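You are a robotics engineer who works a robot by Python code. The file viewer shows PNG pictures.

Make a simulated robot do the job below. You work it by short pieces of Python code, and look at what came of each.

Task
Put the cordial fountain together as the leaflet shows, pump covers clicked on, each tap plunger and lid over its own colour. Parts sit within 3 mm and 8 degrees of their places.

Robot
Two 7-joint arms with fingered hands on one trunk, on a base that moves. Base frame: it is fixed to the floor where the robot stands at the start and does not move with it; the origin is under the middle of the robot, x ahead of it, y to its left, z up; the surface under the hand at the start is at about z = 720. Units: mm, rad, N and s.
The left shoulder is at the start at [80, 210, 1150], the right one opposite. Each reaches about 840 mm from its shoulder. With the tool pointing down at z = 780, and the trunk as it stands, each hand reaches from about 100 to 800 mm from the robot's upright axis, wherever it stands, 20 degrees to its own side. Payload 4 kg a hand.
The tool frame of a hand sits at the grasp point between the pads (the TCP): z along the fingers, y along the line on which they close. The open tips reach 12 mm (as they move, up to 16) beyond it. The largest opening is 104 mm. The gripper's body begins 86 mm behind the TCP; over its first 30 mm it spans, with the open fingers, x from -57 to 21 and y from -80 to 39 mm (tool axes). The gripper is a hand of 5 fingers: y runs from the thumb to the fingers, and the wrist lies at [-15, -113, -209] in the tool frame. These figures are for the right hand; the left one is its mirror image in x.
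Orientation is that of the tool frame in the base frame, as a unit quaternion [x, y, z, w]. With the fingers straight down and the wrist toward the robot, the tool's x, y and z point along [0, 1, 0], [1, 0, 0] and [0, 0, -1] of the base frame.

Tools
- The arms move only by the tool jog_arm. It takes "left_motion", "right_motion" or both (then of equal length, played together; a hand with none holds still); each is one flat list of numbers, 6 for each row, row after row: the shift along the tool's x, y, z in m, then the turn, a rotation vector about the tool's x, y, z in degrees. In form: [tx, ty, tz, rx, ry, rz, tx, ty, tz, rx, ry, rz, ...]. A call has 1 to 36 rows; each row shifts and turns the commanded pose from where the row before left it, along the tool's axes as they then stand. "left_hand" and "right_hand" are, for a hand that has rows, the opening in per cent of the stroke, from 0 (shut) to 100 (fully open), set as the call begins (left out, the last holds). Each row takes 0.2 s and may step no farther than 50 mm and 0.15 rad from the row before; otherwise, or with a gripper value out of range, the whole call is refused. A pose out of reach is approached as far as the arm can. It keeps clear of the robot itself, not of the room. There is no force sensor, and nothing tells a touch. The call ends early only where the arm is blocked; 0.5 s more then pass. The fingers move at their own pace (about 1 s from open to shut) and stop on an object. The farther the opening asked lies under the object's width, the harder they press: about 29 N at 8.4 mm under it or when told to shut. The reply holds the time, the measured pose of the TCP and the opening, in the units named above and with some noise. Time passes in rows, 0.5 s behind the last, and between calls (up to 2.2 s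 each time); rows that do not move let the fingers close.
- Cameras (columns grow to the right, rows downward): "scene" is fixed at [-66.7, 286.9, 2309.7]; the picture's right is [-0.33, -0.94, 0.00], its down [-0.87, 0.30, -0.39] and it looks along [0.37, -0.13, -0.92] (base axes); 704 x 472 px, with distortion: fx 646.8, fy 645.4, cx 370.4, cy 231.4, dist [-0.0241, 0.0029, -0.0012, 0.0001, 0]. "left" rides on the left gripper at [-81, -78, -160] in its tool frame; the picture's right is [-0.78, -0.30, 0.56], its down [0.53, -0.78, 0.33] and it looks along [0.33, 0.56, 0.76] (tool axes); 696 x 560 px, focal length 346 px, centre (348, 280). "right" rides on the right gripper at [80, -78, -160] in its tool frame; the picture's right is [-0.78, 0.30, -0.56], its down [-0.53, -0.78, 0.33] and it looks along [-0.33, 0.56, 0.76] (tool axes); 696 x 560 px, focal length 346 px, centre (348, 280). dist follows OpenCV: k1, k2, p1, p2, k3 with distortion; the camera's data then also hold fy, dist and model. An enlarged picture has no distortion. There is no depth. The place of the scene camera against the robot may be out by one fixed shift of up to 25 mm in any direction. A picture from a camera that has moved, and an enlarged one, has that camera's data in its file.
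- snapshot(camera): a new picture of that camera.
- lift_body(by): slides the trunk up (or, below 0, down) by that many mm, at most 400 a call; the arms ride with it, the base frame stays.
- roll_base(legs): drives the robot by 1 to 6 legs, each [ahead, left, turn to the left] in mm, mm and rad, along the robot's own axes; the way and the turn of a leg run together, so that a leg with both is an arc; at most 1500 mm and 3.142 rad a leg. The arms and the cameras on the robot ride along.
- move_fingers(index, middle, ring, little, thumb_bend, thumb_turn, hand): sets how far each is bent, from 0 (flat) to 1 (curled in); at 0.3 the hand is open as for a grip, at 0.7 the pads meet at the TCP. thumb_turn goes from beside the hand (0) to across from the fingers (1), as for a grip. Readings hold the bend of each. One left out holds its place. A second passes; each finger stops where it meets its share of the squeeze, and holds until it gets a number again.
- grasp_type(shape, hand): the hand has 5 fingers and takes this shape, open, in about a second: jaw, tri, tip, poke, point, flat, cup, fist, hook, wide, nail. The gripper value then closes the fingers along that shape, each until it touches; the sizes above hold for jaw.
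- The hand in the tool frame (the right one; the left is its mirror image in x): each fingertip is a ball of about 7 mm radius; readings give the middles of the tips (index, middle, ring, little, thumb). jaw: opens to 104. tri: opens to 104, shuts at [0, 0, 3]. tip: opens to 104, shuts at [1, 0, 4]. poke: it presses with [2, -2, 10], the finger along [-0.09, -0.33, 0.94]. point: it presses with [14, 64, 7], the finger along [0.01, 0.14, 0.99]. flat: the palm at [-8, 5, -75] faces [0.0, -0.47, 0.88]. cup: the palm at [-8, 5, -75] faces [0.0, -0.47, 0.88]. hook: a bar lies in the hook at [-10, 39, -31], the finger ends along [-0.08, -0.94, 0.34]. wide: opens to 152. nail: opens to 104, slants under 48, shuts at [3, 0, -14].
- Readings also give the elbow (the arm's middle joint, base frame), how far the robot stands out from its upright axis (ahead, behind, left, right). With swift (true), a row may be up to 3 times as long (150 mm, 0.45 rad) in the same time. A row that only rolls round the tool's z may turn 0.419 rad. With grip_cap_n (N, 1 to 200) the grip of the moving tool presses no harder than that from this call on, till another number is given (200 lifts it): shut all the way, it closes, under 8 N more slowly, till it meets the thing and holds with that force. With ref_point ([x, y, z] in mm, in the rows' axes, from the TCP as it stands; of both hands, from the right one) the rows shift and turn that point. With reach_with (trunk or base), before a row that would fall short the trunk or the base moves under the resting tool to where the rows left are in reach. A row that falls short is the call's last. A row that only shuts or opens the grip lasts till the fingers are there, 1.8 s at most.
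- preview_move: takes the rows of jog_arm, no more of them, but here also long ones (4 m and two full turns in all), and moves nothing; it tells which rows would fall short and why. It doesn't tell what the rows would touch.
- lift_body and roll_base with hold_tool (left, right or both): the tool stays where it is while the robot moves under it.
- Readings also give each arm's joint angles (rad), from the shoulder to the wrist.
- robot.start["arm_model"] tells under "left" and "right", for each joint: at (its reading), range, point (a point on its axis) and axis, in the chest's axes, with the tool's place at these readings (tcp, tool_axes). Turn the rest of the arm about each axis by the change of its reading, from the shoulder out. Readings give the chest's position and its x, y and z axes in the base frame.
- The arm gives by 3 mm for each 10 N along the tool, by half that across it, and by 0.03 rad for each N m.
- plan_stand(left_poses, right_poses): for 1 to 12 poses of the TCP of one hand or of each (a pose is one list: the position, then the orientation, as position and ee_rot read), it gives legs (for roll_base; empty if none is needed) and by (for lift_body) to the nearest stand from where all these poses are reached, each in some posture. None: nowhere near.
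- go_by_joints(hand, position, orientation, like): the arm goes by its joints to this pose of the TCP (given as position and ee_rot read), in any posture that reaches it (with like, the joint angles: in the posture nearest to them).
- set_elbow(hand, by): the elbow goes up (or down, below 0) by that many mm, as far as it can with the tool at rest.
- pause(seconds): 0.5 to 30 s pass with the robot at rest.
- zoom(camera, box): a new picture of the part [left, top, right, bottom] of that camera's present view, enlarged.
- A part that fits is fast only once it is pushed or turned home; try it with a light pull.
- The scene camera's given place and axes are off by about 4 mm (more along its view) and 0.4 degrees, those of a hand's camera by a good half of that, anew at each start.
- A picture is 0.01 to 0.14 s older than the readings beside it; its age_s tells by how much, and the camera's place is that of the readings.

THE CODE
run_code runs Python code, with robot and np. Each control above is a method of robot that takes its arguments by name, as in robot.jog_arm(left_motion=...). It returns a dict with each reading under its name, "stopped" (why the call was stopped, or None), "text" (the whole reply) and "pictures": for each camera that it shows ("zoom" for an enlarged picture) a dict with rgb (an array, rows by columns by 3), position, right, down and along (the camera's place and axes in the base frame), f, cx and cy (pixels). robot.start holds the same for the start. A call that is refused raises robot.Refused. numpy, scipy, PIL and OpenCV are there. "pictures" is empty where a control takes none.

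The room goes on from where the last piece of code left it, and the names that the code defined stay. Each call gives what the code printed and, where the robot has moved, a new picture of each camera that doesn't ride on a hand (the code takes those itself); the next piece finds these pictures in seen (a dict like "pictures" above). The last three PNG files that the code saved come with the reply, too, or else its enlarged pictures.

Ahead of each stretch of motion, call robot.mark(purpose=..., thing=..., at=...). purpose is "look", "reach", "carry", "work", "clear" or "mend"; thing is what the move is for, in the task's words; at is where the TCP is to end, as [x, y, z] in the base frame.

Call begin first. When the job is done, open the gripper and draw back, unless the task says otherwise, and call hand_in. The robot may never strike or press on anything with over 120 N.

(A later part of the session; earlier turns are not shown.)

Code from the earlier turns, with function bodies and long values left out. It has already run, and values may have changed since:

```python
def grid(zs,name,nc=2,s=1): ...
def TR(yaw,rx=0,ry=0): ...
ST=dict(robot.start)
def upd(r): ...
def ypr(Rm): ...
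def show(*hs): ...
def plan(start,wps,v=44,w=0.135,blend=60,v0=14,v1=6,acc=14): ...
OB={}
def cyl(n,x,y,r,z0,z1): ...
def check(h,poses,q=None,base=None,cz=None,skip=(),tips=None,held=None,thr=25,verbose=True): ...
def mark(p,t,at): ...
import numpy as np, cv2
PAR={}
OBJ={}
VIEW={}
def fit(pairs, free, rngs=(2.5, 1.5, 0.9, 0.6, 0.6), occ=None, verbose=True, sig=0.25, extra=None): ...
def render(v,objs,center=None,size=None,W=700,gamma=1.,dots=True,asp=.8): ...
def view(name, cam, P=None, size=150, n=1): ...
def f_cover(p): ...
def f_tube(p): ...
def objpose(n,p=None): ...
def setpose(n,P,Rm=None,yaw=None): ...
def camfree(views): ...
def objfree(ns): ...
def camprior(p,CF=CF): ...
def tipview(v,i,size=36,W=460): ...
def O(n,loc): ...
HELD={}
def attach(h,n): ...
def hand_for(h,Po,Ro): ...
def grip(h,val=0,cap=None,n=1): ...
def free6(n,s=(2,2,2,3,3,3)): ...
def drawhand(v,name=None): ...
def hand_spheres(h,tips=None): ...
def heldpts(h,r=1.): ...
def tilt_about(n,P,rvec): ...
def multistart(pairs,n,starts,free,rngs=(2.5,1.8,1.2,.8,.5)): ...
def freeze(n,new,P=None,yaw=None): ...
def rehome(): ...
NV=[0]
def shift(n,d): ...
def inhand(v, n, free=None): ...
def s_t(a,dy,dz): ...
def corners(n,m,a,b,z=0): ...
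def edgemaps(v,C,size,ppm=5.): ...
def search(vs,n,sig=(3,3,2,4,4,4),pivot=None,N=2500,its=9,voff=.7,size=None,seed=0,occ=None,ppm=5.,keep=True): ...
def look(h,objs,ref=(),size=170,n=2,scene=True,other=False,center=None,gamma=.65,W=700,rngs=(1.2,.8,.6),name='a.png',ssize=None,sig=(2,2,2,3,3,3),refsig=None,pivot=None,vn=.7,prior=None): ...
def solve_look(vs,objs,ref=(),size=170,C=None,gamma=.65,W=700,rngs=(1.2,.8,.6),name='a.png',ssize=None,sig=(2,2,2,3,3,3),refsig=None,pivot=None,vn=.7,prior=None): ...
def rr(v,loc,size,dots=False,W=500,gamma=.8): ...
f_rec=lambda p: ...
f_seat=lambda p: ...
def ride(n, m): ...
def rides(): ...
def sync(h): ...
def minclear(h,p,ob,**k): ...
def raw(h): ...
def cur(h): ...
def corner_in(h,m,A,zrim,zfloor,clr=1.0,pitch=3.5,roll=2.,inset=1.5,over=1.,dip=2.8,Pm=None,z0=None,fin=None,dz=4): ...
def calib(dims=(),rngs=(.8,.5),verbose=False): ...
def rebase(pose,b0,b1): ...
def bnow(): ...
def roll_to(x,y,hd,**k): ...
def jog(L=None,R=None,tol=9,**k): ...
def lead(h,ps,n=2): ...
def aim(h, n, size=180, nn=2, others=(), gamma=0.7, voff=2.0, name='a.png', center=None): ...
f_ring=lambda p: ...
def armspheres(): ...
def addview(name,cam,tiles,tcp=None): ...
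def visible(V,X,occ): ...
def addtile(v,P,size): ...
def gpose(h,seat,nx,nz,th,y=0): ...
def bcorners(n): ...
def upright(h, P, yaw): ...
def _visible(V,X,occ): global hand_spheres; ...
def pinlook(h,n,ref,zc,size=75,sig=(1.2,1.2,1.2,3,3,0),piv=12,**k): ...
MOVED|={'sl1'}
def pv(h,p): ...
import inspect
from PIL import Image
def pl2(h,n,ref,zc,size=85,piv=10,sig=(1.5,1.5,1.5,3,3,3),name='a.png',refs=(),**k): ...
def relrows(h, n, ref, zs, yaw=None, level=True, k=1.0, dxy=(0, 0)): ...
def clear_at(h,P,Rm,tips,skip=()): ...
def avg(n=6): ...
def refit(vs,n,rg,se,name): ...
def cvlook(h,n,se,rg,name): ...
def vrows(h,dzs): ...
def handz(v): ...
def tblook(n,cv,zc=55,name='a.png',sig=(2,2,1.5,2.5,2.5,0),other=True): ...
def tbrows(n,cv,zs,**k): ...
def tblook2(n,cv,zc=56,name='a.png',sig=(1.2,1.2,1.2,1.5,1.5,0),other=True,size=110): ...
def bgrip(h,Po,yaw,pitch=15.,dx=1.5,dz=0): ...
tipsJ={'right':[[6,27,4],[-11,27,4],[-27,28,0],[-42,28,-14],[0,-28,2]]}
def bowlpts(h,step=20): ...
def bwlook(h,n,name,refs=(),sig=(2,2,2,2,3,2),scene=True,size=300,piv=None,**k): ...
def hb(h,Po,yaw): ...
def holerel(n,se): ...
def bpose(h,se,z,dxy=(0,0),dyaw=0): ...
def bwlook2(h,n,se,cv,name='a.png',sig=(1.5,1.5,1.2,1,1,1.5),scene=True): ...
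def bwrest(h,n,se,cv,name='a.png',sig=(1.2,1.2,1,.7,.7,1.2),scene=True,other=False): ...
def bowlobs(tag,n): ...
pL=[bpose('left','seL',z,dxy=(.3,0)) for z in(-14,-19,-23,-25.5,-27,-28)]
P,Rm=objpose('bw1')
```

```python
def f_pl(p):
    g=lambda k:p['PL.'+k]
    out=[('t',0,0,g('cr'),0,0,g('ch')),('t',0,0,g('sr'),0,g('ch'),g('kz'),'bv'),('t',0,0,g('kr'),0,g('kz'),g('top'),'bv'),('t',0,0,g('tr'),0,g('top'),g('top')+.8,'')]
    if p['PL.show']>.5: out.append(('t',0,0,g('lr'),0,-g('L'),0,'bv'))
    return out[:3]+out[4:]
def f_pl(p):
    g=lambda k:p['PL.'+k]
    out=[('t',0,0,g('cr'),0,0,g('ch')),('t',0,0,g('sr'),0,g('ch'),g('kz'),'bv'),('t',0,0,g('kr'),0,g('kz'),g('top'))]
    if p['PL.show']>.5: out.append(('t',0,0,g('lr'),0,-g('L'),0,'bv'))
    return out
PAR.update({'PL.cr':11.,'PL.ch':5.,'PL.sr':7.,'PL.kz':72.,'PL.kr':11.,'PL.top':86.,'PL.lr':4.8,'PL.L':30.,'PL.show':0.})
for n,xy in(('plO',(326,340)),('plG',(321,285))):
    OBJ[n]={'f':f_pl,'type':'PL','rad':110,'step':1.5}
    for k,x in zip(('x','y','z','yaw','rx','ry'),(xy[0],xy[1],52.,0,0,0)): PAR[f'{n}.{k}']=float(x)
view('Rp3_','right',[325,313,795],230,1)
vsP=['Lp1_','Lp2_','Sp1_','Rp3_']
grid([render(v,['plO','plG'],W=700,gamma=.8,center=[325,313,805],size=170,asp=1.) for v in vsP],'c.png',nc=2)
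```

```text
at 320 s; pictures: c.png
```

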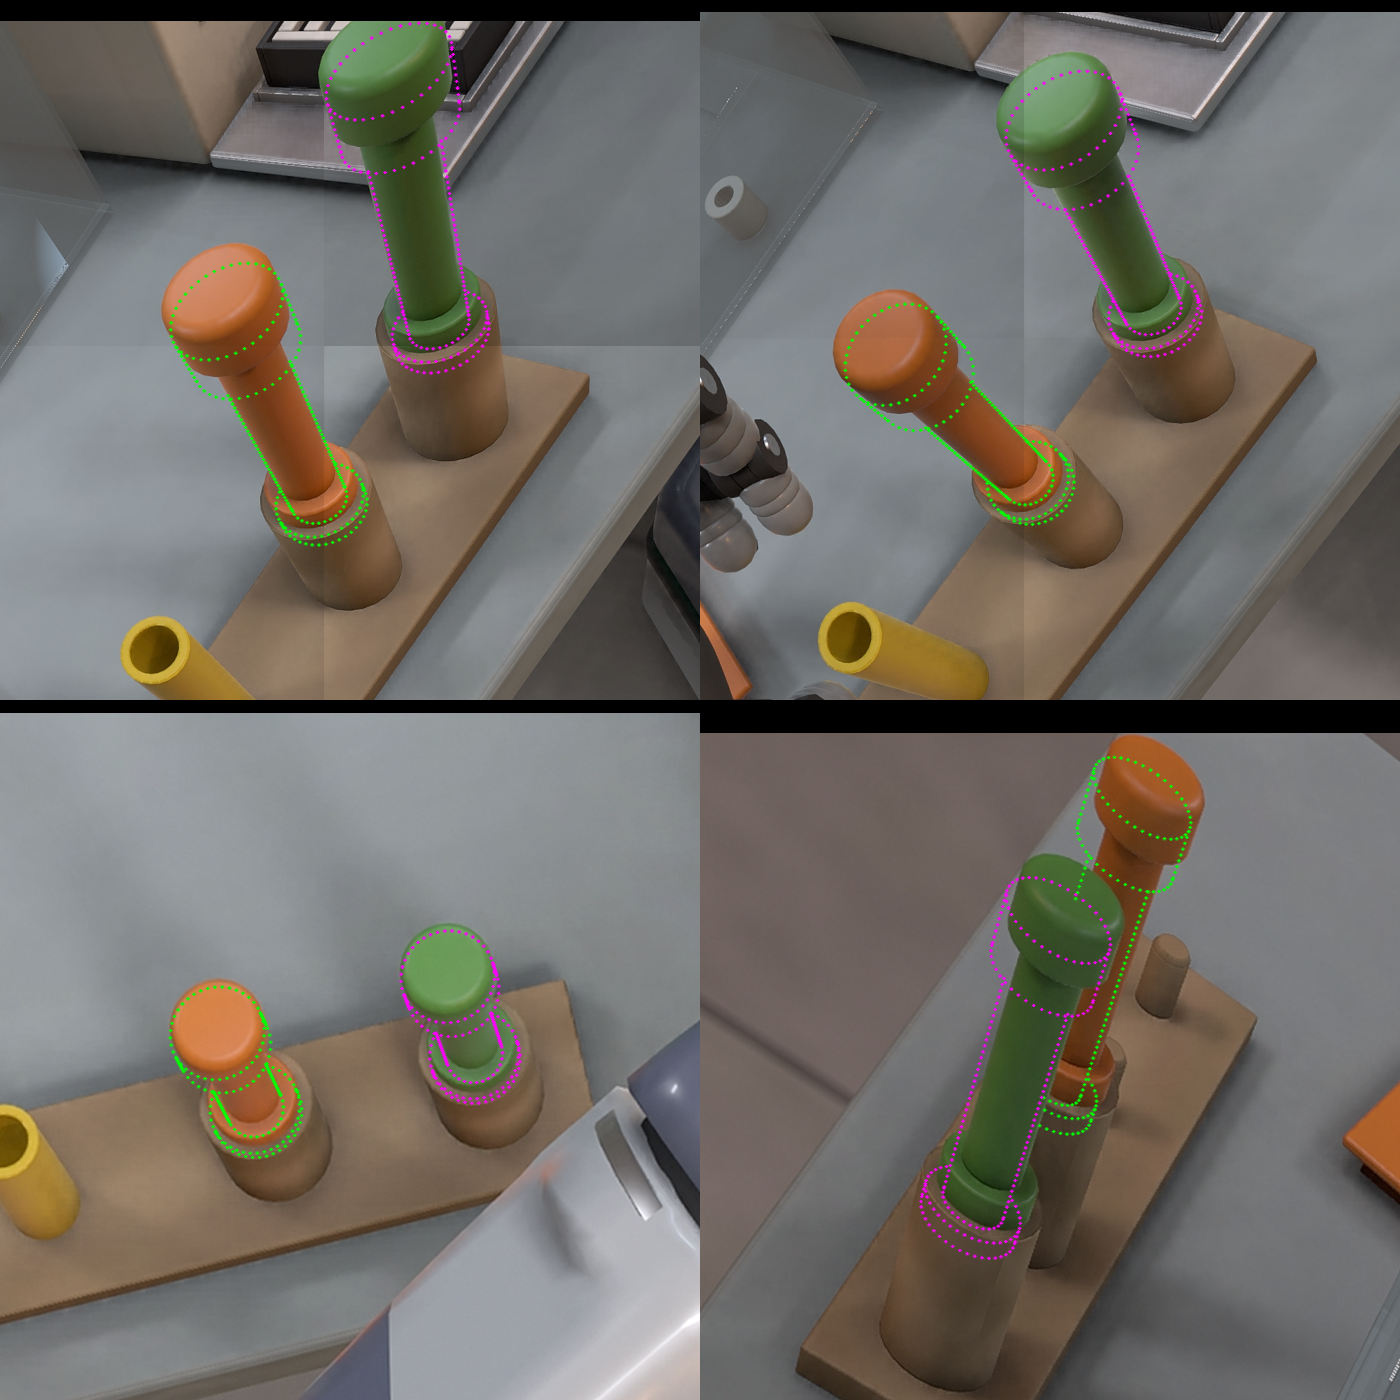

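```python
for n in('plO','plG'): PAR[n+'.z']=59.; PAR[n+'.x']+=1.
PAR.update({'PL.ch':6.5,'PL.kz':72.,'PL.top':85.,'PL.kr':11.2,'PL.cr':11.})
v3=['Lp1_','Lp2_','Sp1_']
for n in('plO','plG'): search(v3,n,sig=(1.5,1.5,2,0,0,0),voff=.3,N=1200,its=7)
fr={f'{n}.{k}':2. for n in('plO','plG') for k in('x','y','z')}; fr.update({f'{n}.{k}':.5 for n in('plO','plG') for k in('rx','ry')})
fr.update({'PL.cr':1.,'PL.ch':1.5,'PL.sr':1.,'PL.kz':2.,'PL.kr':1.,'PL.top':2.})
for v in('Lp1_','Lp2_'): fr.update({f'{v}.{i}':.5 for i in range(3)})
fit([(v,n) for v in v3 for n in('plO','plG')],fr,rngs=(2,1.5,1,.7,.5))
search(['Rp3_']*2,'plG',sig=(0,)*6,voff=2.,N=800,its=7)
fr.update({f'Rp3_.{i}':s for i,s in enumerate([1.5]*3+[.15]*3)})
fit([(v,n) for v in vsP for n in('plO','plG')],fr,rngs=(1.2,.8,.6,.5))
grid([render(v,['plO','plG'],W=700,gamma=.8,center=[325,313,815],size=160,asp=1.) for v in vsP],'c.png',nc=2)
```

```text
search plO score 0.56 [ 0.56 -0.57 -1.6   0.    0.    0.    0.17  0.35  0.11 -0.2   0.26 -0.1 ]
search plG score 0.55 [ 0.35 -0.36  0.87  0.    0.    0.   -0.11 -0.    0.1  -0.06  0.26 -0.1 ]
Lp1_/plO:216/222 0.13  Lp1_/plG:200/211 0.14  Lp2_/plO:214/220 0.13  Lp2_/plG:212/222 0.14  Sp1_/plO:181/197 0.16  Sp1_/plG:151/174 0.19
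plO.x=327.10(-0.46±0.19)  plO.y=339.43(-0.00±0.07)  plO.z=59.00(+1.60±0.63)  plG.x=322.02(-0.33±0.15)  plG.y=284.59(-0.05±0.09)  plG.z=59.19(-0.69±0.55)  plO.rx=-0.05(-0.05±0.06)  plO.ry=-0.18(-0.18±0.09)  plG.rx=-0.08(-0.08±0.08)  plG.ry=-0.19(-0.19±0.09)  PL.cr=10.82(-0.18±0.04)  PL.ch=8.08(+1.58±0.21)  PL.sr=6.87(-0.13±0.03)  PL.kz=71.09(-0.91±0.30)  PL.kr=10.84(-0.36±0.04)  PL.top=83.70(-1.30±0.31)  Lp1_.0=0.63(-0.35±0.16)  Lp1_.1=0.88(+0.08±0.25)  Lp1_.2=-1.78(-0.19±0.36)  Lp2_.0=0.15(+0.10±0.15)  Lp2_.1=0.76(-0.34±0.12)  Lp2_.2=-0.40(+0.04±0.36)
search plG score 0.72 [ 0.    0.    0.    0.    0.    0.   -0.53 -0.96 -2.01 -0.52 -1.18 -1.82]
Lp1_/plO:217/222 0.13  Lp1_/plG:199/211 0.13  Lp2_/plO:214/220 0.13  Lp2_/plG:213/222 0.14  Sp1_/plO:183/197 0.16  Sp1_/plG:150/174 0.19  Rp3_/plO:95/155 0.22  Rp3_/plG:140/228 0.21
plO.x=327.04(-0.06±0.16)  plO.y=339.43(-0.00±0.07)  plO.z=59.08(+0.07±0.56)  plG.x=322.01(-0.01±0.14)  plG.y=284.57(-0.02±0.08)  plG.z=59.18(-0.00±0.51)  plO.rx=-0.05(-0.00±0.06)  plO.ry=-0.16(+0.02±0.08)  plG.rx=-0.08(-0.01±0.07)  plG.ry=-0.18(+0.01±0.07)  PL.cr=10.81(-0.01±0.04)  PL.ch=8.16(+0.08±0.19)  PL.sr=6.88(+0.00±0.02)  PL.kz=71.05(-0.03±0.26)  PL.kr=10.84(-0.01±0.03)  PL.top=83.71(+0.02±0.25)  Lp1_.0=0.63(-0.00±0.14)  Lp1_.1=0.86(-0.03±0.22)  Lp1_.2=-1.79(-0.01±0.35)  Lp2_.0=0.16(+0.00±0.14)  Lp2_.1=0.74(-0.02±0.11)  Lp2_.2=-0.39(+0.00±0.35)  Rp3_.0=-1.32(-0.26±0.97)  Rp3_.1=-1.67(+0.47±1.23)  Rp3_.2=-4.10(-0.27±1.18)  Rp3_.3=0.04(+0.04±0.09)  Rp3_.4=-0.06(-0.06±0.08)  Rp3_.5=-0.03(-0.03±0.09)
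at 320 s; pictures: c.png
```

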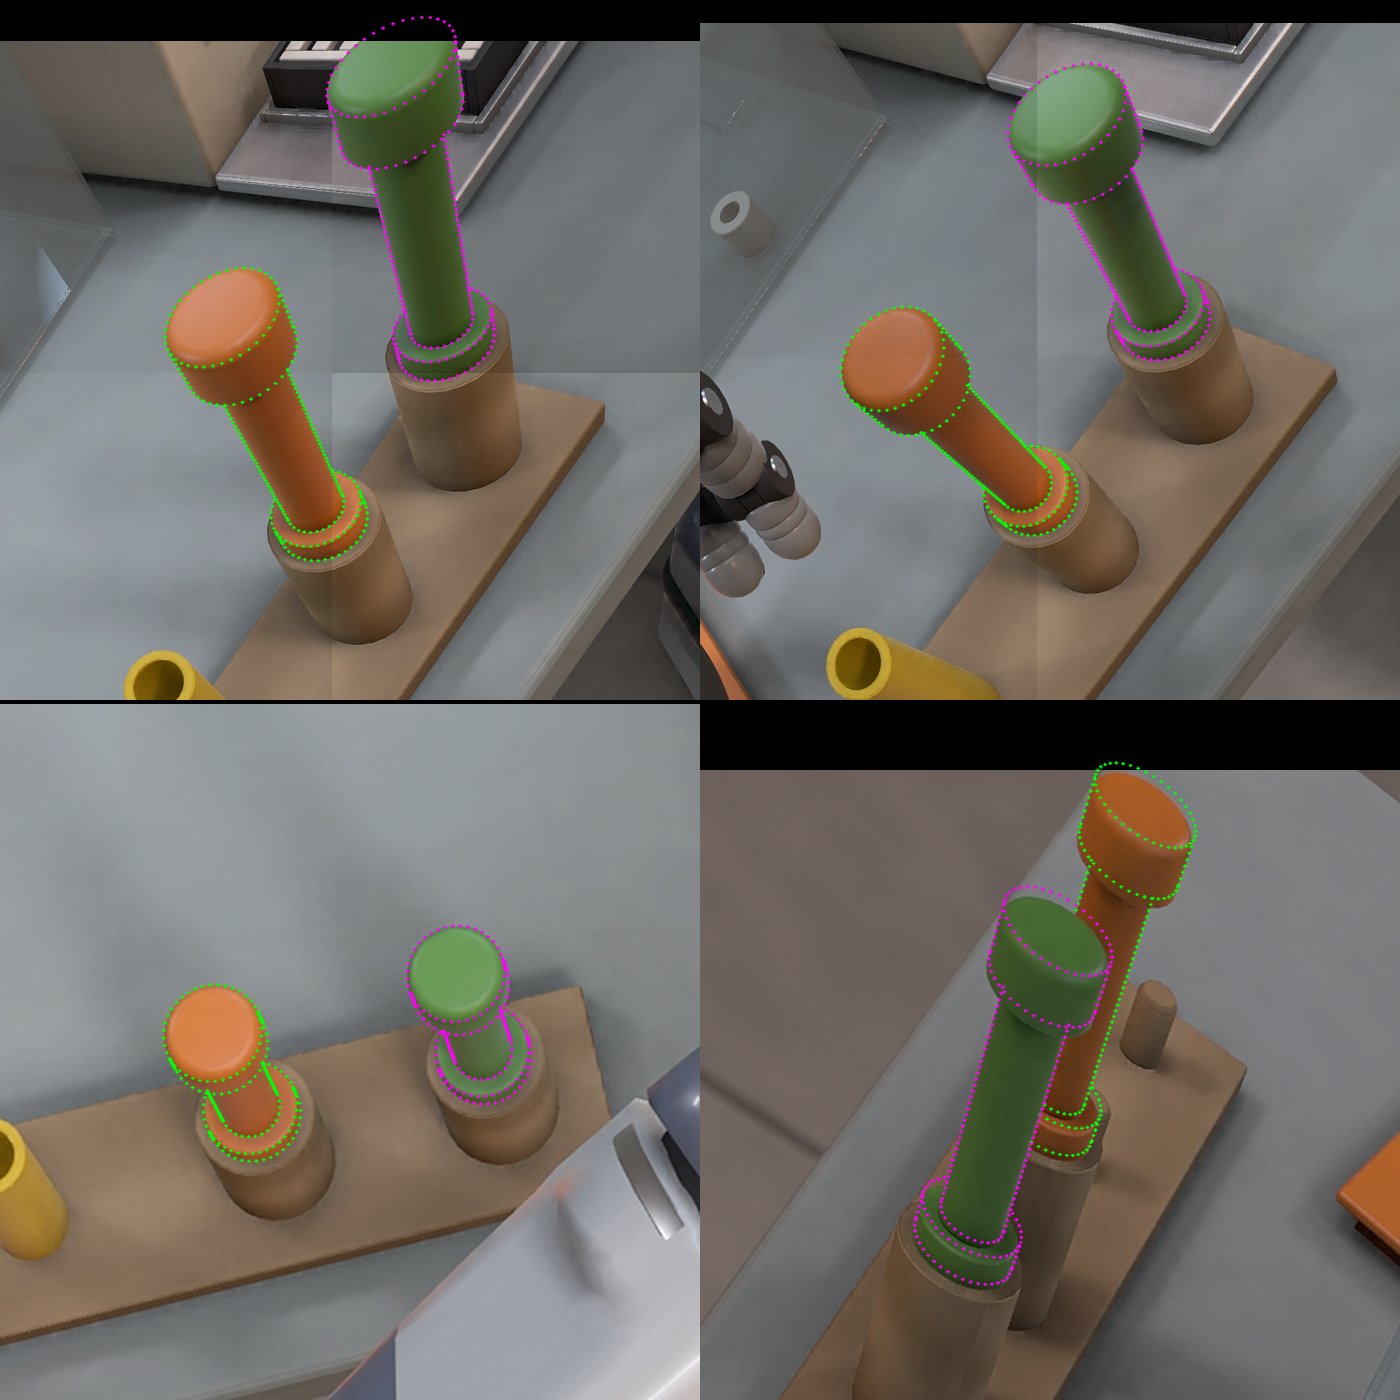

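```python
g0=objpose('plG')[0]; o0=objpose('plO')[0]
cyl('plO',o0[0],o0[1],13,719,863); cyl('plG',g0[0],g0[1],13,719,863)
spR=O('bw2',(-75.34,0,24.32)); spL=O('bw1',(-75.34,0,24.32)); print(spR,spL)
PL,RL=cur('left')
tipsT=[[-8.5,22,3.8],[8.5,22,3.8],[25,-6.5,-57],[36,-8,-63],[0,-22,2.5]]
tipsK=[[-8.3,15.7,3.8],[7.8,15,4.2],[24.6,-6.9,-58.6],[36.2,-7.9,-64.5],[.2,-15.5,1.8]]
for yaw in(-55,-75):
    pL=plan(cur('left'),[(PL+[3,0,100],RL,25),((480,250,1085),TR(yaw+15,6),90),(g0+[5,0,220],TR(yaw),50),(g0+[0,0,80.7],TR(yaw))])
    q=check('left',pL,tips=tipsJ['left'],skip=('plG',),thr=25); print(pv('left',pL))
    s=(g0+[0,0,80.7],TR(yaw))
    p=plan(s,[(g0+[0,0,250],TR(yaw),60),((375,220,1175),TR(-80),70),(spR+[0,0,262],TR(-90),30),(spR+[0,0,80.7],TR(-90))])
    for i in range(0,len(p),4): q=check('left',p[i:i+4],q=q,tips=tipsK,skip=('plG',),thr=25)
    print(pv('left',plan(cur('left'),[(PL+[3,0,100],RL,25),((375,220,1175),TR(-80),70),(spR+[0,0,262],TR(-90),30),(spR+[0,0,80.7],TR(-90))])))
```

```text
[407.21 -47.2  911.2 ] [422.35 110.14 910.97]
left 17 rows; ik err 0.1 q_end [ 1.84  0.99 -2.51  1.27  2.21 -0.54 -1.99] elbow [  85.  407. 1305.] near {'hand/tubeL': (24.9, 0, 50), 'hand/bLb': (3.6, 0, 47), 'hand/plO': (16.0, 16, 50)}
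every row is in reach
left 4 rows; ik err 0.0 q_end [ 1.84  1.38 -2.51  1.72  2.22 -0.48 -1.75] elbow [  74.  443. 1413.] near {'hand/plO': (24.2, 0, 51)}
left 4 rows; ik err 0.1 q_end [ 1.64  1.78 -2.21  2.04  2.34 -0.68 -1.56] elbow [ 129.  449. 1530.] near {}
left 4 rows; ik err 0.1 q_end [ 1.01  1.93 -2.16  2.17  2.32 -0.39 -1.08] elbow [ 297.  404. 1572.] near {}
left 4 rows; ik err 0.1 q_end [ 0.3   1.88 -2.41  1.96  2.28 -0.06 -0.75] elbow [ 431.  258. 1560.] near {}
left 4 rows; ik err 0.0 q_end [ 0.24  1.49 -2.55  1.69  2.46  0.05 -1.15] elbow [ 454.  246. 1446.] near {'hand/bRf': (4.6, 3, 47), 'hand/bRr': (20.6, 3, 19), 'hand/bRl': (24.5, 3, 46)}
left 1 rows; ik err 0.1 q_end [ 0.25  1.47 -2.55  1.67  2.46  0.04 -1.16] elbow [ 454.  246. 1440.] near {'hand/bRf': (2.8, 0, 46), 'hand/bRl': (22.3, 0, 46), 'hand/bRr': (20.2, 0, 18)}
every row is in reach
left 18 rows; ik err 0.1 q_end [ 1.75  0.94 -2.38  1.18  2.   -0.81 -2.08] elbow [ 105.  405. 1291.] near {'hand/tubeL': (24.9, 0, 50), 'hand/bLb': (3.7, 0, 47), 'hand/plO': (7.2, 17, 50)}
every row is in reach
left 4 rows; ik err 0.0 q_end [ 1.82  1.28 -2.35  1.63  2.   -0.82 -1.83] elbow [  78.  438. 1382.] near {'hand/plO': (20.1, 0, 50)}
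left 4 rows; ik err 0.0 q_end [ 1.71  1.62 -2.07  2.01  2.13 -0.89 -1.46] elbow [ 107.  454. 1480.] near {}
left 4 rows; ik err 0.1 q_end [ 1.12  1.76 -2.02  2.17  1.99 -0.56 -0.83] elbow [ 277.  432. 1519.] near {}
left 4 rows; ik err 0.1 q_end [ 0.42  1.75 -2.27  1.96  1.67 -0.22 -0.25] elbow [ 426.  296. 1522.] near {}
left 4 rows; ik err 0.1 q_end [ 0.36  1.4  -2.43  1.69  1.21 -0.12 -0.02] elbow [ 440.  279. 1419.] near {'hand/bRf': (4.6, 3, 47), 'hand/bRr': (20.6, 3, 19), 'hand/bRl': (24.5, 3, 46)}
left 1 rows; ik err 0.1 q_end [ 0.36  1.38 -2.44  1.67  1.21 -0.11 -0.03] elbow [ 440.  278. 1414.] near {'hand/bRf': (2.8, 0, 46), 'hand/bRl': (22.3, 0, 46), 'hand/bRr': (20.2, 0, 18)}
every row is in reach
at 320 s; pictures: scene
```

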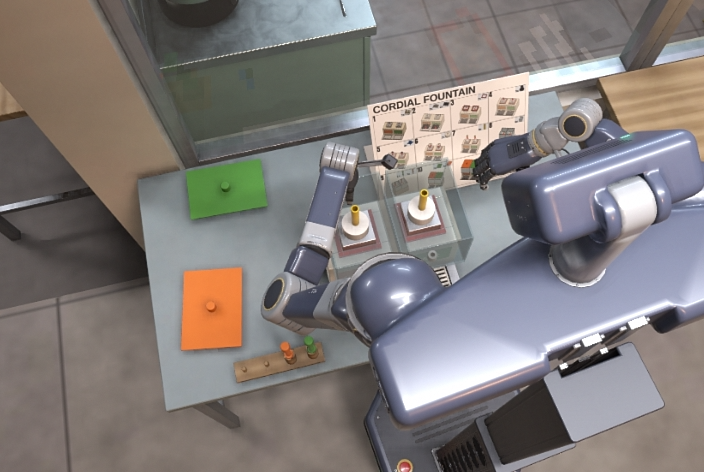

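```python
yL=-55
pL=plan(cur('left'),[(PL+[3,0,100],RL,25),((480,250,1085),TR(yL+15,6),90),(g0+[5,0,220],TR(yL),50),(g0+[0,0,122],TR(yL))])
mark('reach','green plunger',g0+[0,0,80.7])
jog(L=pL,tol=12)
upd(robot.grasp_type(shape='tri',hand='left')); show('left')
offL,vL=aim('left','plG',size=150,nn=1,name='b.png',center=g0+[0,0,50],voff=2.5); print(offL)
```

```text
left at [322.8 284.4 899.4] err [ 0.79 -0.17 -0.83] rot err [0.29 0.21 0.28] open 46.7
left [322.8 284.3 899.5] ypr [-54.9    0.13  -0.  ] open 97.1 tri elbow [70.6, 420.2, 1333.4] q [1.861, 1.108, -2.517, 1.445, 2.133, -0.515, -1.841]
t 325.7 base [88.8, -50.6, 0.007] chest z 1454.4
search plG score 0.72 [ 0.95 -1.5  -0.18  0.    0.    0.  ]
L123_/plG:197/211 0.17
L123_.0=-0.98(-0.03±0.50)  L123_.1=1.47(-0.03±0.34)  L123_.2=0.08(-0.10±0.56)  L123_.3=0.00(+0.00±0.07)  L123_.4=-0.03(-0.03±0.08)  L123_.5=-0.00(-0.00±0.10)
[-0.98  1.47  0.08]
at 326 s; pictures: scene, b.png
```

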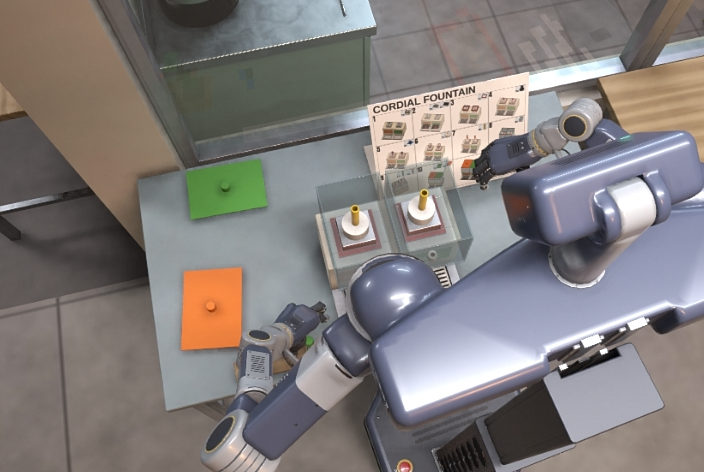

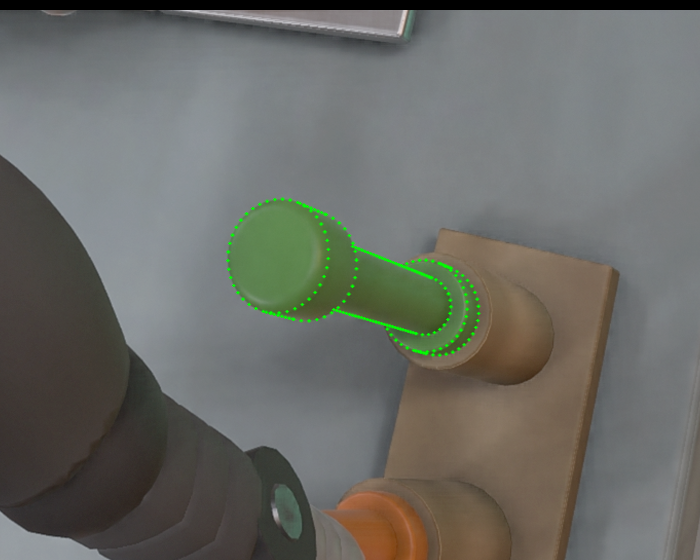

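```python
Rg=TR(yL,-2.5)
gL=g0+[0,0,77.5]-offL-Rg@[0.3,1.2,3.0]
pL=plan(cur('left'),[(gL+[0,0,18],Rg,10),(gL,Rg)],v=10,v0=5,v1=3,acc=3,w=.03)
jog(L=pL,lh=36)
grip('left',0,cap=9)
vs=look('left',['plG'],size=140,n=1,scene=True,sig=(.7,.7,.7,1.5,1.5,0),name='b.png',center=g0+[0,0,45],ssize=140,pivot=g0+[0,0,-10])
attach('left','plG'); print(HELD['left'][1],HELD['left'][2][:,2])
```

```text
left at [322.7 281.4 858.8] err [ 0.71 -2.62  0.21] rot err [0.18 0.12 0.06] open 37.1
left open 14.5 tips [[-9.4, 12.4, 4.2], [9.2, 12.4, 4.2], [24.7, -7.1, -54.7], [35.9, -8.1, -61.9], [-0.3, -18.4, 3.3]] at [321.1 282.7 859.4]
search plG score 0.69 [ 0.59 -1.1   0.06  1.24  0.7   0.   -0.49  0.45  0.06]
L124_/plG:171/190 0.18  S124_/plG:1/1 0.06
plG.x=322.75(+0.03±0.56)  plG.y=283.26(+0.01±0.46)  plG.z=59.15(-0.09±0.61)  plG.rx=1.01(-0.15±0.16)  plG.ry=0.49(-0.03±0.24)  L124_.0=-0.53(-0.04±0.56)  L124_.1=0.50(+0.06±0.50)  L124_.2=0.15(+0.09±0.60)  L124_.3=0.00(+0.00±0.11)  L124_.4=-0.00(-0.00±0.10)  L124_.5=0.00(+0.00±0.12)
[ 1.67 -2.95 81.15] [-0.    0.06 -1.  ]
at 329 s; pictures: scene, b.png
```

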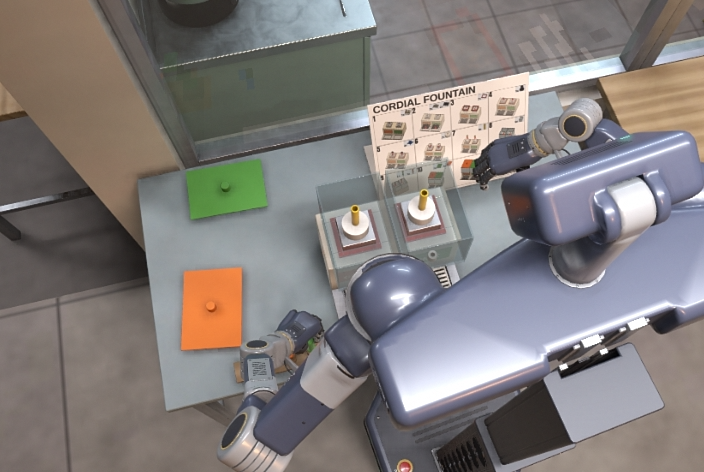

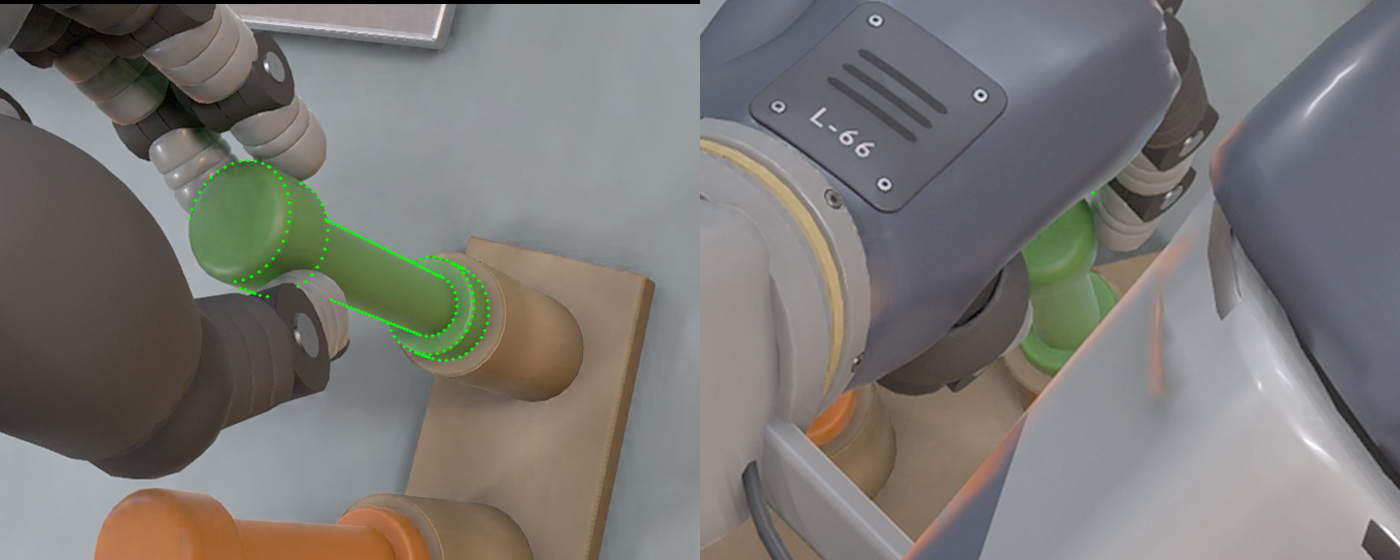

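```python
MOVED.add('plG') if isinstance(MOVED,set) else MOVED.append('plG')
OB.pop('plG',None)
PL,RL=cur('left'); s=np.array([-1.0,1.8,0])
pL=[(PL+s*k+[0,0,z],RL) for k,z in((.7,1),(1,4),(1,10),(1,20),(1,33),(1,48),(1,62),(1,72))]
mark('carry','green plunger',spR+[0,0,80.7])
jog(L=pL); sync('left')
vs=look('left',['plG'],size=190,n=2,scene=False,other=True,sig=(2,2,1,3,3,0),name='b.png',center=O('plG',(0,0,20)),ssize=220,pivot=O('plG',(0,0,77)),vn=1.5)
attach('left','plG'); print(HELD['left'][1],HELD['left'][2][:,2],ST['left_fingertips'])
```

```text
left at [320.2 283.9 931.5] err [ 0.1 -0.6  0.1] rot err [0. 0. 0.] open 13.1
search plG score 0.65 [-1.08 -0.06  0.97 -1.05  1.    0.    1.36  0.54 -0.25 -0.8  -1.73 -1.44]
L125_/plG:161/178 0.14  R125_/plG:149/152 0.20
plG.x=319.41(-0.03±1.08)  plG.y=283.04(-0.02±1.14)  plG.z=132.23(+0.00±0.80)  plG.rx=-0.02(-0.03±0.17)  plG.ry=1.47(-0.02±0.15)  L125_.0=1.41(+0.05±1.09)  L125_.1=0.51(-0.03±1.13)  L125_.2=-0.32(-0.07±0.96)  L125_.3=-0.00(-0.00±0.11)  L125_.4=0.00(+0.00±0.11)  L125_.5=-0.00(-0.00±0.12)  R125_.0=-0.83(-0.03±1.17)  R125_.1=-1.69(+0.05±1.30)  R125_.2=-1.38(+0.07±1.19)  R125_.3=0.01(+0.01±0.09)  R125_.4=-0.00(-0.00±0.11)  R125_.5=0.00(+0.00±0.11)
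[-1.2  -3.09 80.16] [ 0.02  0.06 -1.  ] [[-8.3, 12.4, 4.0], [9.2, 12.4, 4.2], [25.3, -3.2, -66.1], [36.8, -5.2, -71.4], [-1.9, -16.5, 2.5]]
at 331 s; pictures: scene, b.png
```

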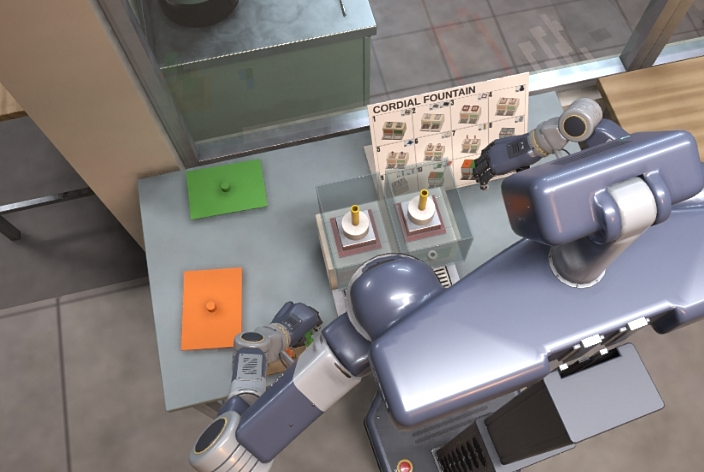

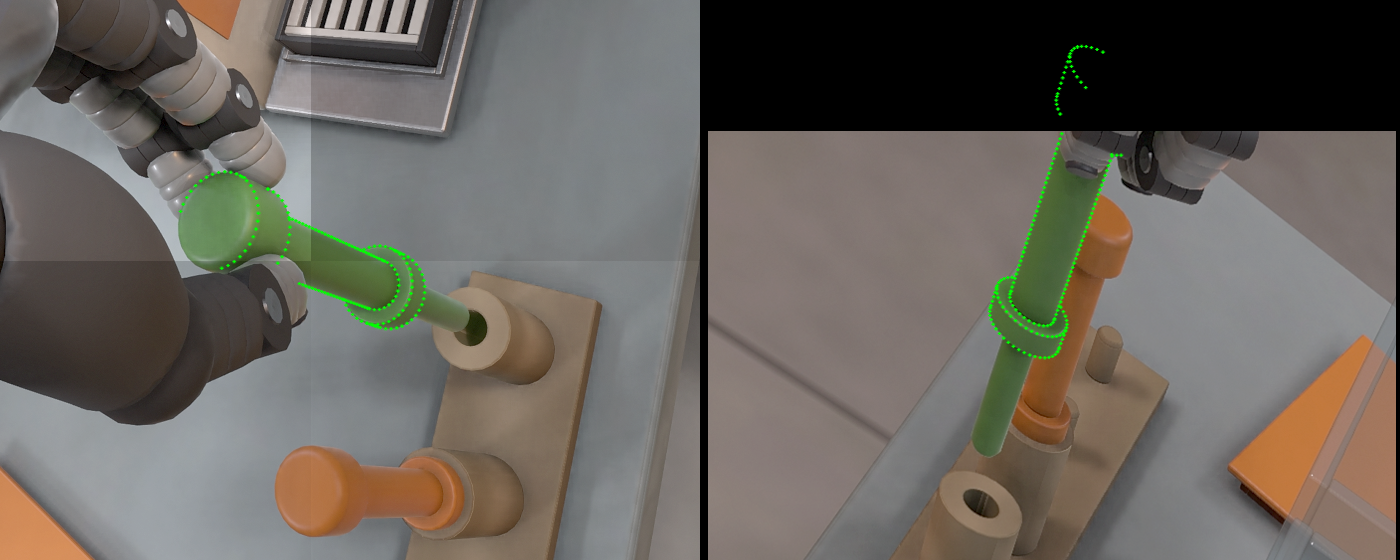

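```python
PAR['PL.show']=1.; PAR['PL.L']=47.
fr={'PL.L':3.,'PL.lr':.6}; fr.update({k:s for k,s in free6('plG',(.5,.5,.5,.5,.5,0)).items() if s>0})
fit([(v,'plG') for v in vs],fr,rngs=(2.5,1.5,1,.6,.5))
grid([render(v,['plG'],W=700,gamma=.7,center=O('plG',(0,0,-25)),size=90) for v in vs],'a.png',nc=2)
attach('left','plG'); Lp=PAR['PL.L']
PL,RL=cur('left')
eL=upright('left',spR+[0,0,Lp+12],-91)
hv=upright('left',spR+[4,0,1035-spR[2]+Lp+22],-91)
pL=plan(cur('left'),[(PL+[10,0,150],RL,60),((372,215,1190),TR(-80,-3),70),(hv[0],hv[1],22),(eL[0]+[3,0,40],eL[1],10),eL],v=40,v1=4,acc=11)
check('left',pL,held=heldpts('left'),thr=25); print(pv('left',pL)); print(eL[0],ypr(eL[1]) if 'ypr' in globals() else '')
```

```text
L125_/plG:208/229 0.14  R125_/plG:213/220 0.19
PL.L=47.32(+0.32±0.31)  PL.lr=4.93(+0.13±0.05)  plG.x=319.44(+0.03±0.04)  plG.y=282.99(-0.05±0.05)  plG.z=132.26(+0.02±0.10)  plG.rx=-0.09(-0.07±0.07)  plG.ry=1.42(-0.05±0.06)
left 21 rows; ik err 0.0 q_end [ 0.34  1.61 -2.48  1.83  2.38  0.02 -1.08] elbow [ 442.  274. 1482.] near {'held/bLf': (22.4, 12, 149), 'held/bRf': (11.0, 20, 14), 'held/bRl': (22.7, 12, 157), 'held/bLr': (22.4, 12, 142), 'hand/bRf': (11.2, 20, 23)}
every row is in reach
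[ 406.68  -45.85 1050.71] [-91.03  -3.12   1.25]
at 331 s; pictures: scene, a.png
```

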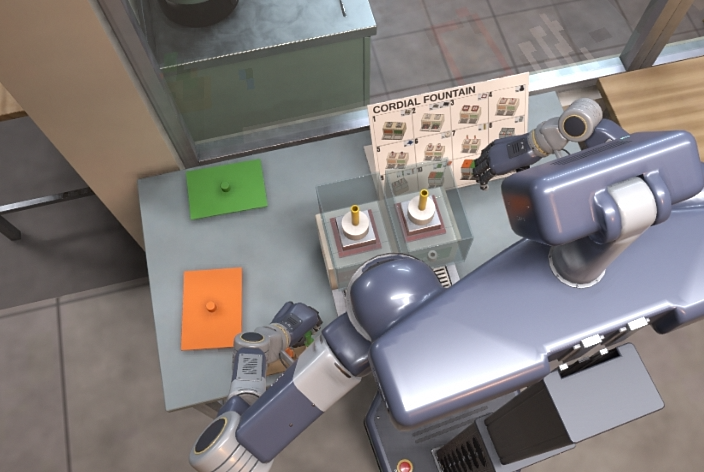

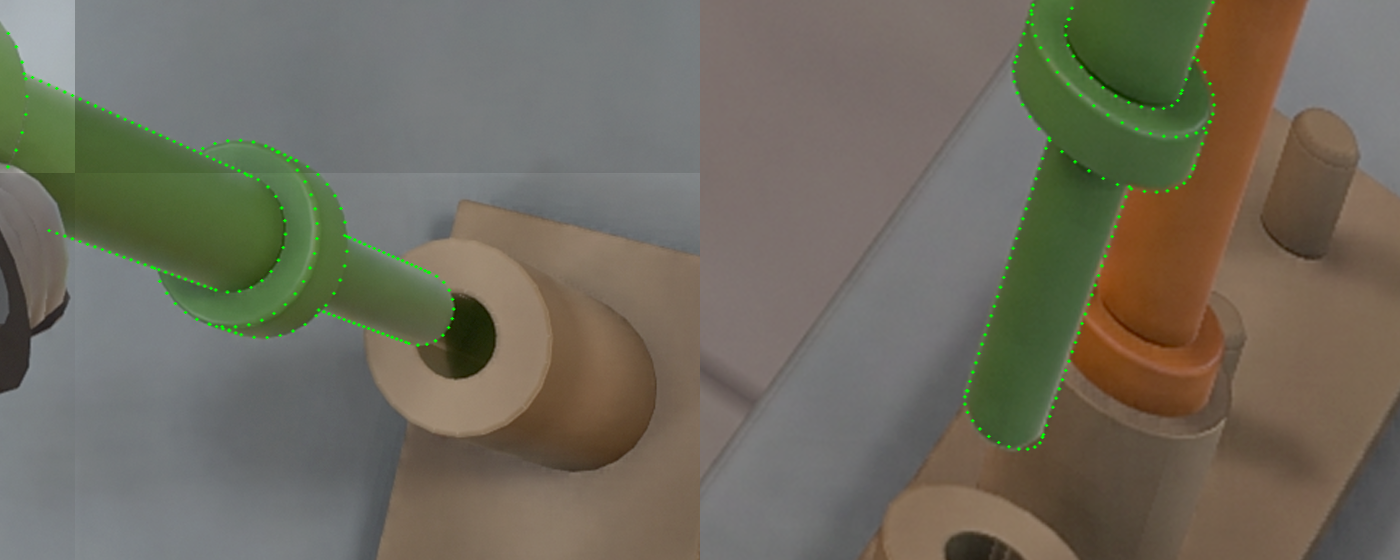

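```python
eL=upright('left',spR+[2,0,Lp+14],-91)
hv=upright('left',spR+[6,0,1035-spR[2]+Lp+24],-91)
pL=plan(cur('left'),[(PL+[10,0,150],RL,60),((376,215,1192),TR(-80,-3),70),(hv[0],hv[1],22),(eL[0]+[4,0,50],eL[1],10),eL],v=40,v1=4,acc=11)
jog(L=pL,tol=12); sync('left'); show('left')
def f_sp(p): return [('t',0,0,p['BW.sro'],p['BW.sri'],-21.,0,'tv')]
for n,b in(('spR','bw2'),('spL','bw1')):
    OBJ[n]={'f':f_sp,'type':'SP','rad':40,'step':1.}
    for k in('x','y','z','yaw','rx','ry'): PAR[f'{n}.{k}']=0.
    setpose(n,O(b,(-75.34,0,24.32)),yaw=0)
def pllook(n,sp,name='a.png',sig=(2,2,1.2,1.5,1.5,0),scene=True,size=75):
    NV[0]+=1; k=NV[0]; C=objpose(sp)[0]+[0,0,5]; vs=[]
    for cam in('left','right')+(('scene',) if scene else ()):
        v=f'{cam[0].upper()}{k}_'; view(v,cam,C,size,1); vs.append(v)
        addtile(v,O(n,(0,0,5)),80); addtile(v,O(n,(0,0,62)),80)
    solve_look(vs,[n],[sp],170,O(n,(0,0,10)),.7,520,(.9,.6,.45),'c.png',190,sig,None,O(n,(0,0,77)),1.5,None)
    tip=O(n,(0,0,-PAR['PL.L']))-objpose(sp)[0]; print(n,'tip rel spout',tip,'collar',objpose(n)[0]-objpose(sp)[0],'tilt',round(PAR[n+'.rx'],1),round(PAR[n+'.ry'],1))
    grid([render(v,o,W=500,gamma=.7,center=C,size=50) for o in([n,sp],[]) for v in vs],name,nc=len(vs)); return vs
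v1=pllook('plG','spR',sig=(2.5,2.5,1.5,2,2,0))
```

```text
left at [ 408.3  -46.  1054.5] err [-0.38 -0.15  1.79] rot err [-0.19 -0.15 -0.14] open 13.9
left [ 408.3  -46.  1054.5] ypr [-91.09  -3.19   1.31] open 13.9 tri elbow [412.9, 332.2, 1419.5] q [0.548, 1.419, -2.26, 1.845, 1.398, -0.278, -0.323]
t 336.1 base [88.8, -50.6, 0.007] chest z 1453.7
search spR score 0.81 [ 0.    0.    0.    0.    0.    0.   -0.51  2.48  0.45 -1.15  0.74 -1.41]
search plG score 0.65 [ 1.51  1.91  0.88 -0.04 -0.66  0.    0.98  0.51 -0.05  1.15 -0.08  0.14]
L126_/plG:192/228 0.14  L126_/spR:98/107 0.14  R126_/plG:188/198 0.13  R126_/spR:74/112 0.21  S126_/plG:36/39 0.41
plG.x=410.29(-1.01±0.12)  plG.y=-45.74(-0.15±0.12)  plG.z=256.51(+0.36±0.27)  plG.rx=-0.21(-0.10±0.11)  plG.ry=-0.56(+0.15±0.09)  L126_.0=0.12(-0.35±0.52)  L126_.1=2.93(-0.06±0.57)  L126_.2=0.72(+0.32±0.65)  L126_.3=-0.05(-0.05±0.09)  L126_.4=0.14(+0.14±0.08)  L126_.5=-0.00(-0.00±0.12)  R126_.0=-0.53(-0.54±0.63)  R126_.1=0.26(-0.40±0.85)  R126_.2=-0.32(+0.95±0.99)  R126_.3=-0.03(-0.03±0.10)  R126_.4=0.09(+0.09±0.08)  R126_.5=0.01(+0.01±0.12)
plG tip rel spout [ 3.54  1.28 17.04] collar [ 3.08  1.45 64.35] tilt -0.2 -0.6
at 336 s; pictures: scene, c.png, a.png
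```

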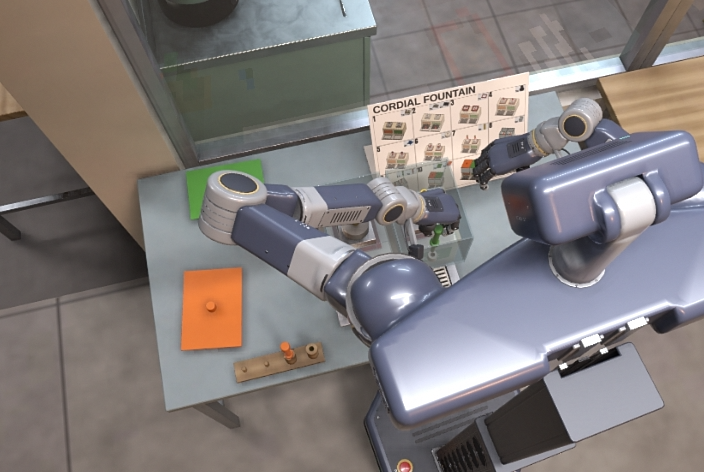

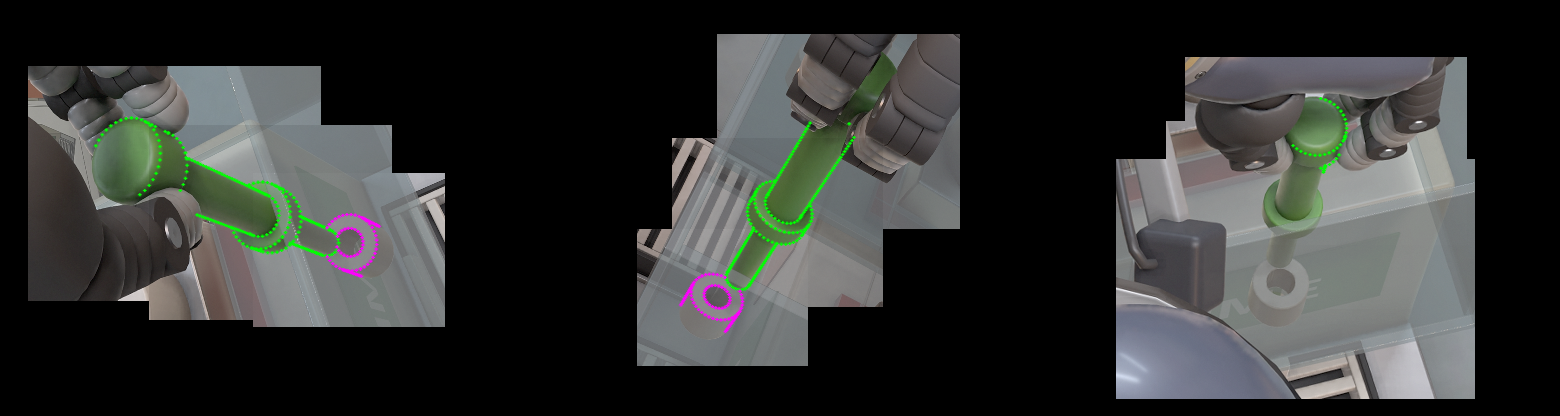

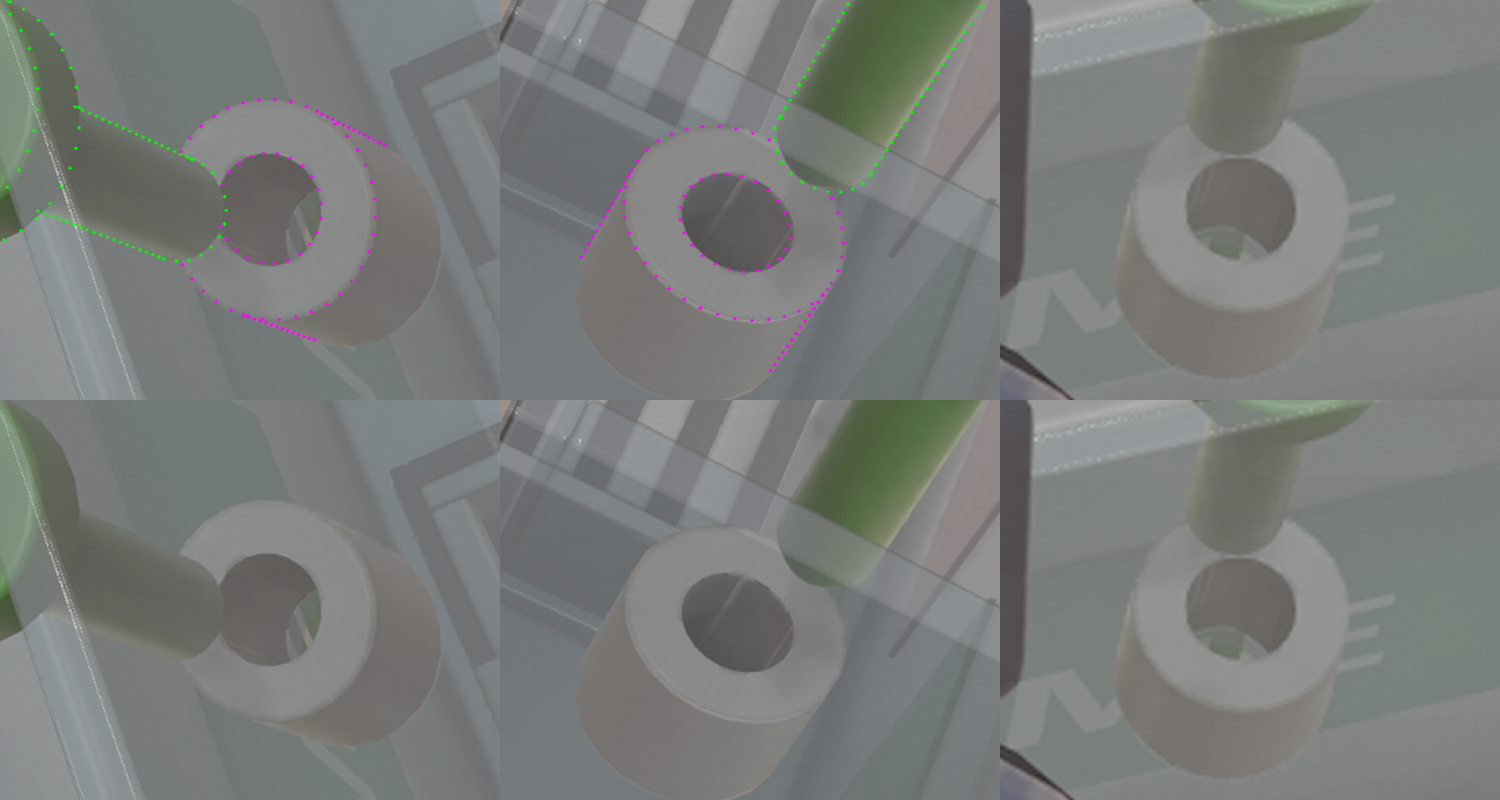

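```python
def pllook(n,sp,name='a.png',sig=(2,2,1.2,1.5,1.5,0),scene=True,size=75,old=None):
    C=objpose(sp)[0]+[0,0,5]
    if old: vs=old
    else:
        NV[0]+=1; k=NV[0]; vs=[]
        for cam in('left','right')+(('scene',) if scene else ()):
            v=f'{cam[0].upper()}{k}_'; view(v,cam,C,size,1); vs.append(v)
            addtile(v,O(n,(0,0,5)),80); addtile(v,O(n,(0,0,62)),80)
    for v in vs:
        if VIEW[v]['cam']=='scene': VIEW[v]['arms']=None
    solve_look(vs,[n],[sp],170,O(n,(0,0,10)),.7,520,(.9,.6,.45),'c.png',190,sig,(.5,.5,.3,0,0,0) if scene else None,O(n,(0,0,77)),1.5,None)
    tip=O(n,(0,0,-PAR['PL.L']))-objpose(sp)[0]; print(n,'tip rel spout',tip,'collar',objpose(n)[0]-objpose(sp)[0],'tilt',round(PAR[n+'.rx'],1),round(PAR[n+'.ry'],1))
    grid([render(v,o,W=500,gamma=.7,center=C,size=50) for o in([n,sp],[]) for v in vs],name,nc=len(vs)); return vs
v1=pllook('plG','spR',sig=(1,1,1,.7,.7,0),old=v1)
def plrows(n,sp,zs,**k): return relrows('left',n,sp,[PAR['PL.L']+z for z in zs],**k)
jog(L=plrows('plG','spR',(13,8,5,3.5))); sync('left')
v1=pllook('plG','spR',sig=(1,1,1,.8,.8,0))
```

```text
search spR score 0.79 [ 0.91  0.06  0.24  0.    0.    0.    0.91 -0.    0.02  0.76  0.25 -0.11]
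search plG score 0.67 [ 0.81  0.06  0.39 -0.03 -0.14  0.    0.14 -0.12  0.14  0.24  0.13  0.07]
L126_/plG:193/228 0.14  L126_/spR:102/107 0.11  R126_/plG:187/198 0.13  R126_/spR:107/112 0.14  S126_/plG:176/213 0.22  S126_/spR:72/77 0.13
spR.x=408.25(+0.13±0.13)  spR.y=-47.09(+0.05±0.11)  spR.z=192.40(+0.01±0.27)  plG.x=411.17(-0.11±0.13)  plG.y=-45.69(+0.03±0.10)  plG.z=256.89(-0.01±0.34)  plG.rx=-0.20(+0.03±0.09)  plG.ry=-0.67(+0.03±0.08)  L126_.0=1.13(-0.03±0.49)  L126_.1=2.61(-0.20±0.54)  L126_.2=0.66(-0.22±0.67)  L126_.3=-0.00(+0.05±0.08)  L126_.4=0.13(-0.01±0.08)  L126_.5=-0.00(-0.00±0.12)  R126_.0=0.44(-0.02±0.59)  R126_.1=0.72(+0.08±0.84)  R126_.2=-0.07(+0.29±0.94)  R126_.3=-0.07(-0.04±0.10)  R126_.4=0.10(+0.01±0.07)  R126_.5=0.01(-0.00±0.12)
plG tip rel spout [ 3.48  1.24 17.18] collar [ 2.92  1.4  64.49] tilt -0.2 -0.7
left at [ 405.5  -47.3 1041.2] err [-0.79  0.38  0.35] rot err [-0.2  -0.67 -0.  ] open 14.3
search spR score 0.69 [-0.21  0.01  0.    0.    0.    0.    2.2   2.05 -0.47 -0.38  0.19 -0.41]
search plG score 0.67 [ 0.08 -0.1  -0.34  0.26 -0.2   0.   -0.01  0.19  0.14 -0.12 -0.15  0.01]
L127_/plG:182/225 0.15  L127_/spR:83/97 0.14  R127_/plG:182/195 0.15  R127_/spR:93/99 0.12  S127_/plG:175/212 0.15  S127_/spR:52/62 0.13
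spR.x=408.04(+0.00±0.14)  spR.y=-47.05(+0.03±0.12)  spR.z=192.37(-0.03±0.28)  plG.x=407.74(-0.10±0.13)  plG.y=-46.39(+0.12±0.10)  plG.z=243.51(+0.28±0.34)  plG.rx=0.26(+0.03±0.09)  plG.ry=-0.18(+0.05±0.08)  L127_.0=2.22(+0.02±0.50)  L127_.1=2.27(+0.02±0.56)  L127_.2=-0.29(+0.03±0.70)  L127_.3=0.01(+0.01±0.09)  L127_.4=0.01(+0.01±0.08)  L127_.5=0.00(+0.00±0.12)  R127_.0=-0.57(-0.07±0.60)  R127_.1=0.53(+0.50±0.85)  R127_.2=-0.69(-0.29±0.99)  R127_.3=-0.02(-0.02±0.10)  R127_.4=-0.04(-0.04±0.08)  R127_.5=0.00(+0.00±0.12)
plG tip rel spout [-0.15  0.87  3.82] collar [-0.3   0.66 51.13] tilt 0.3 -0.2
at 337 s; pictures: scene, c.png, a.png
```

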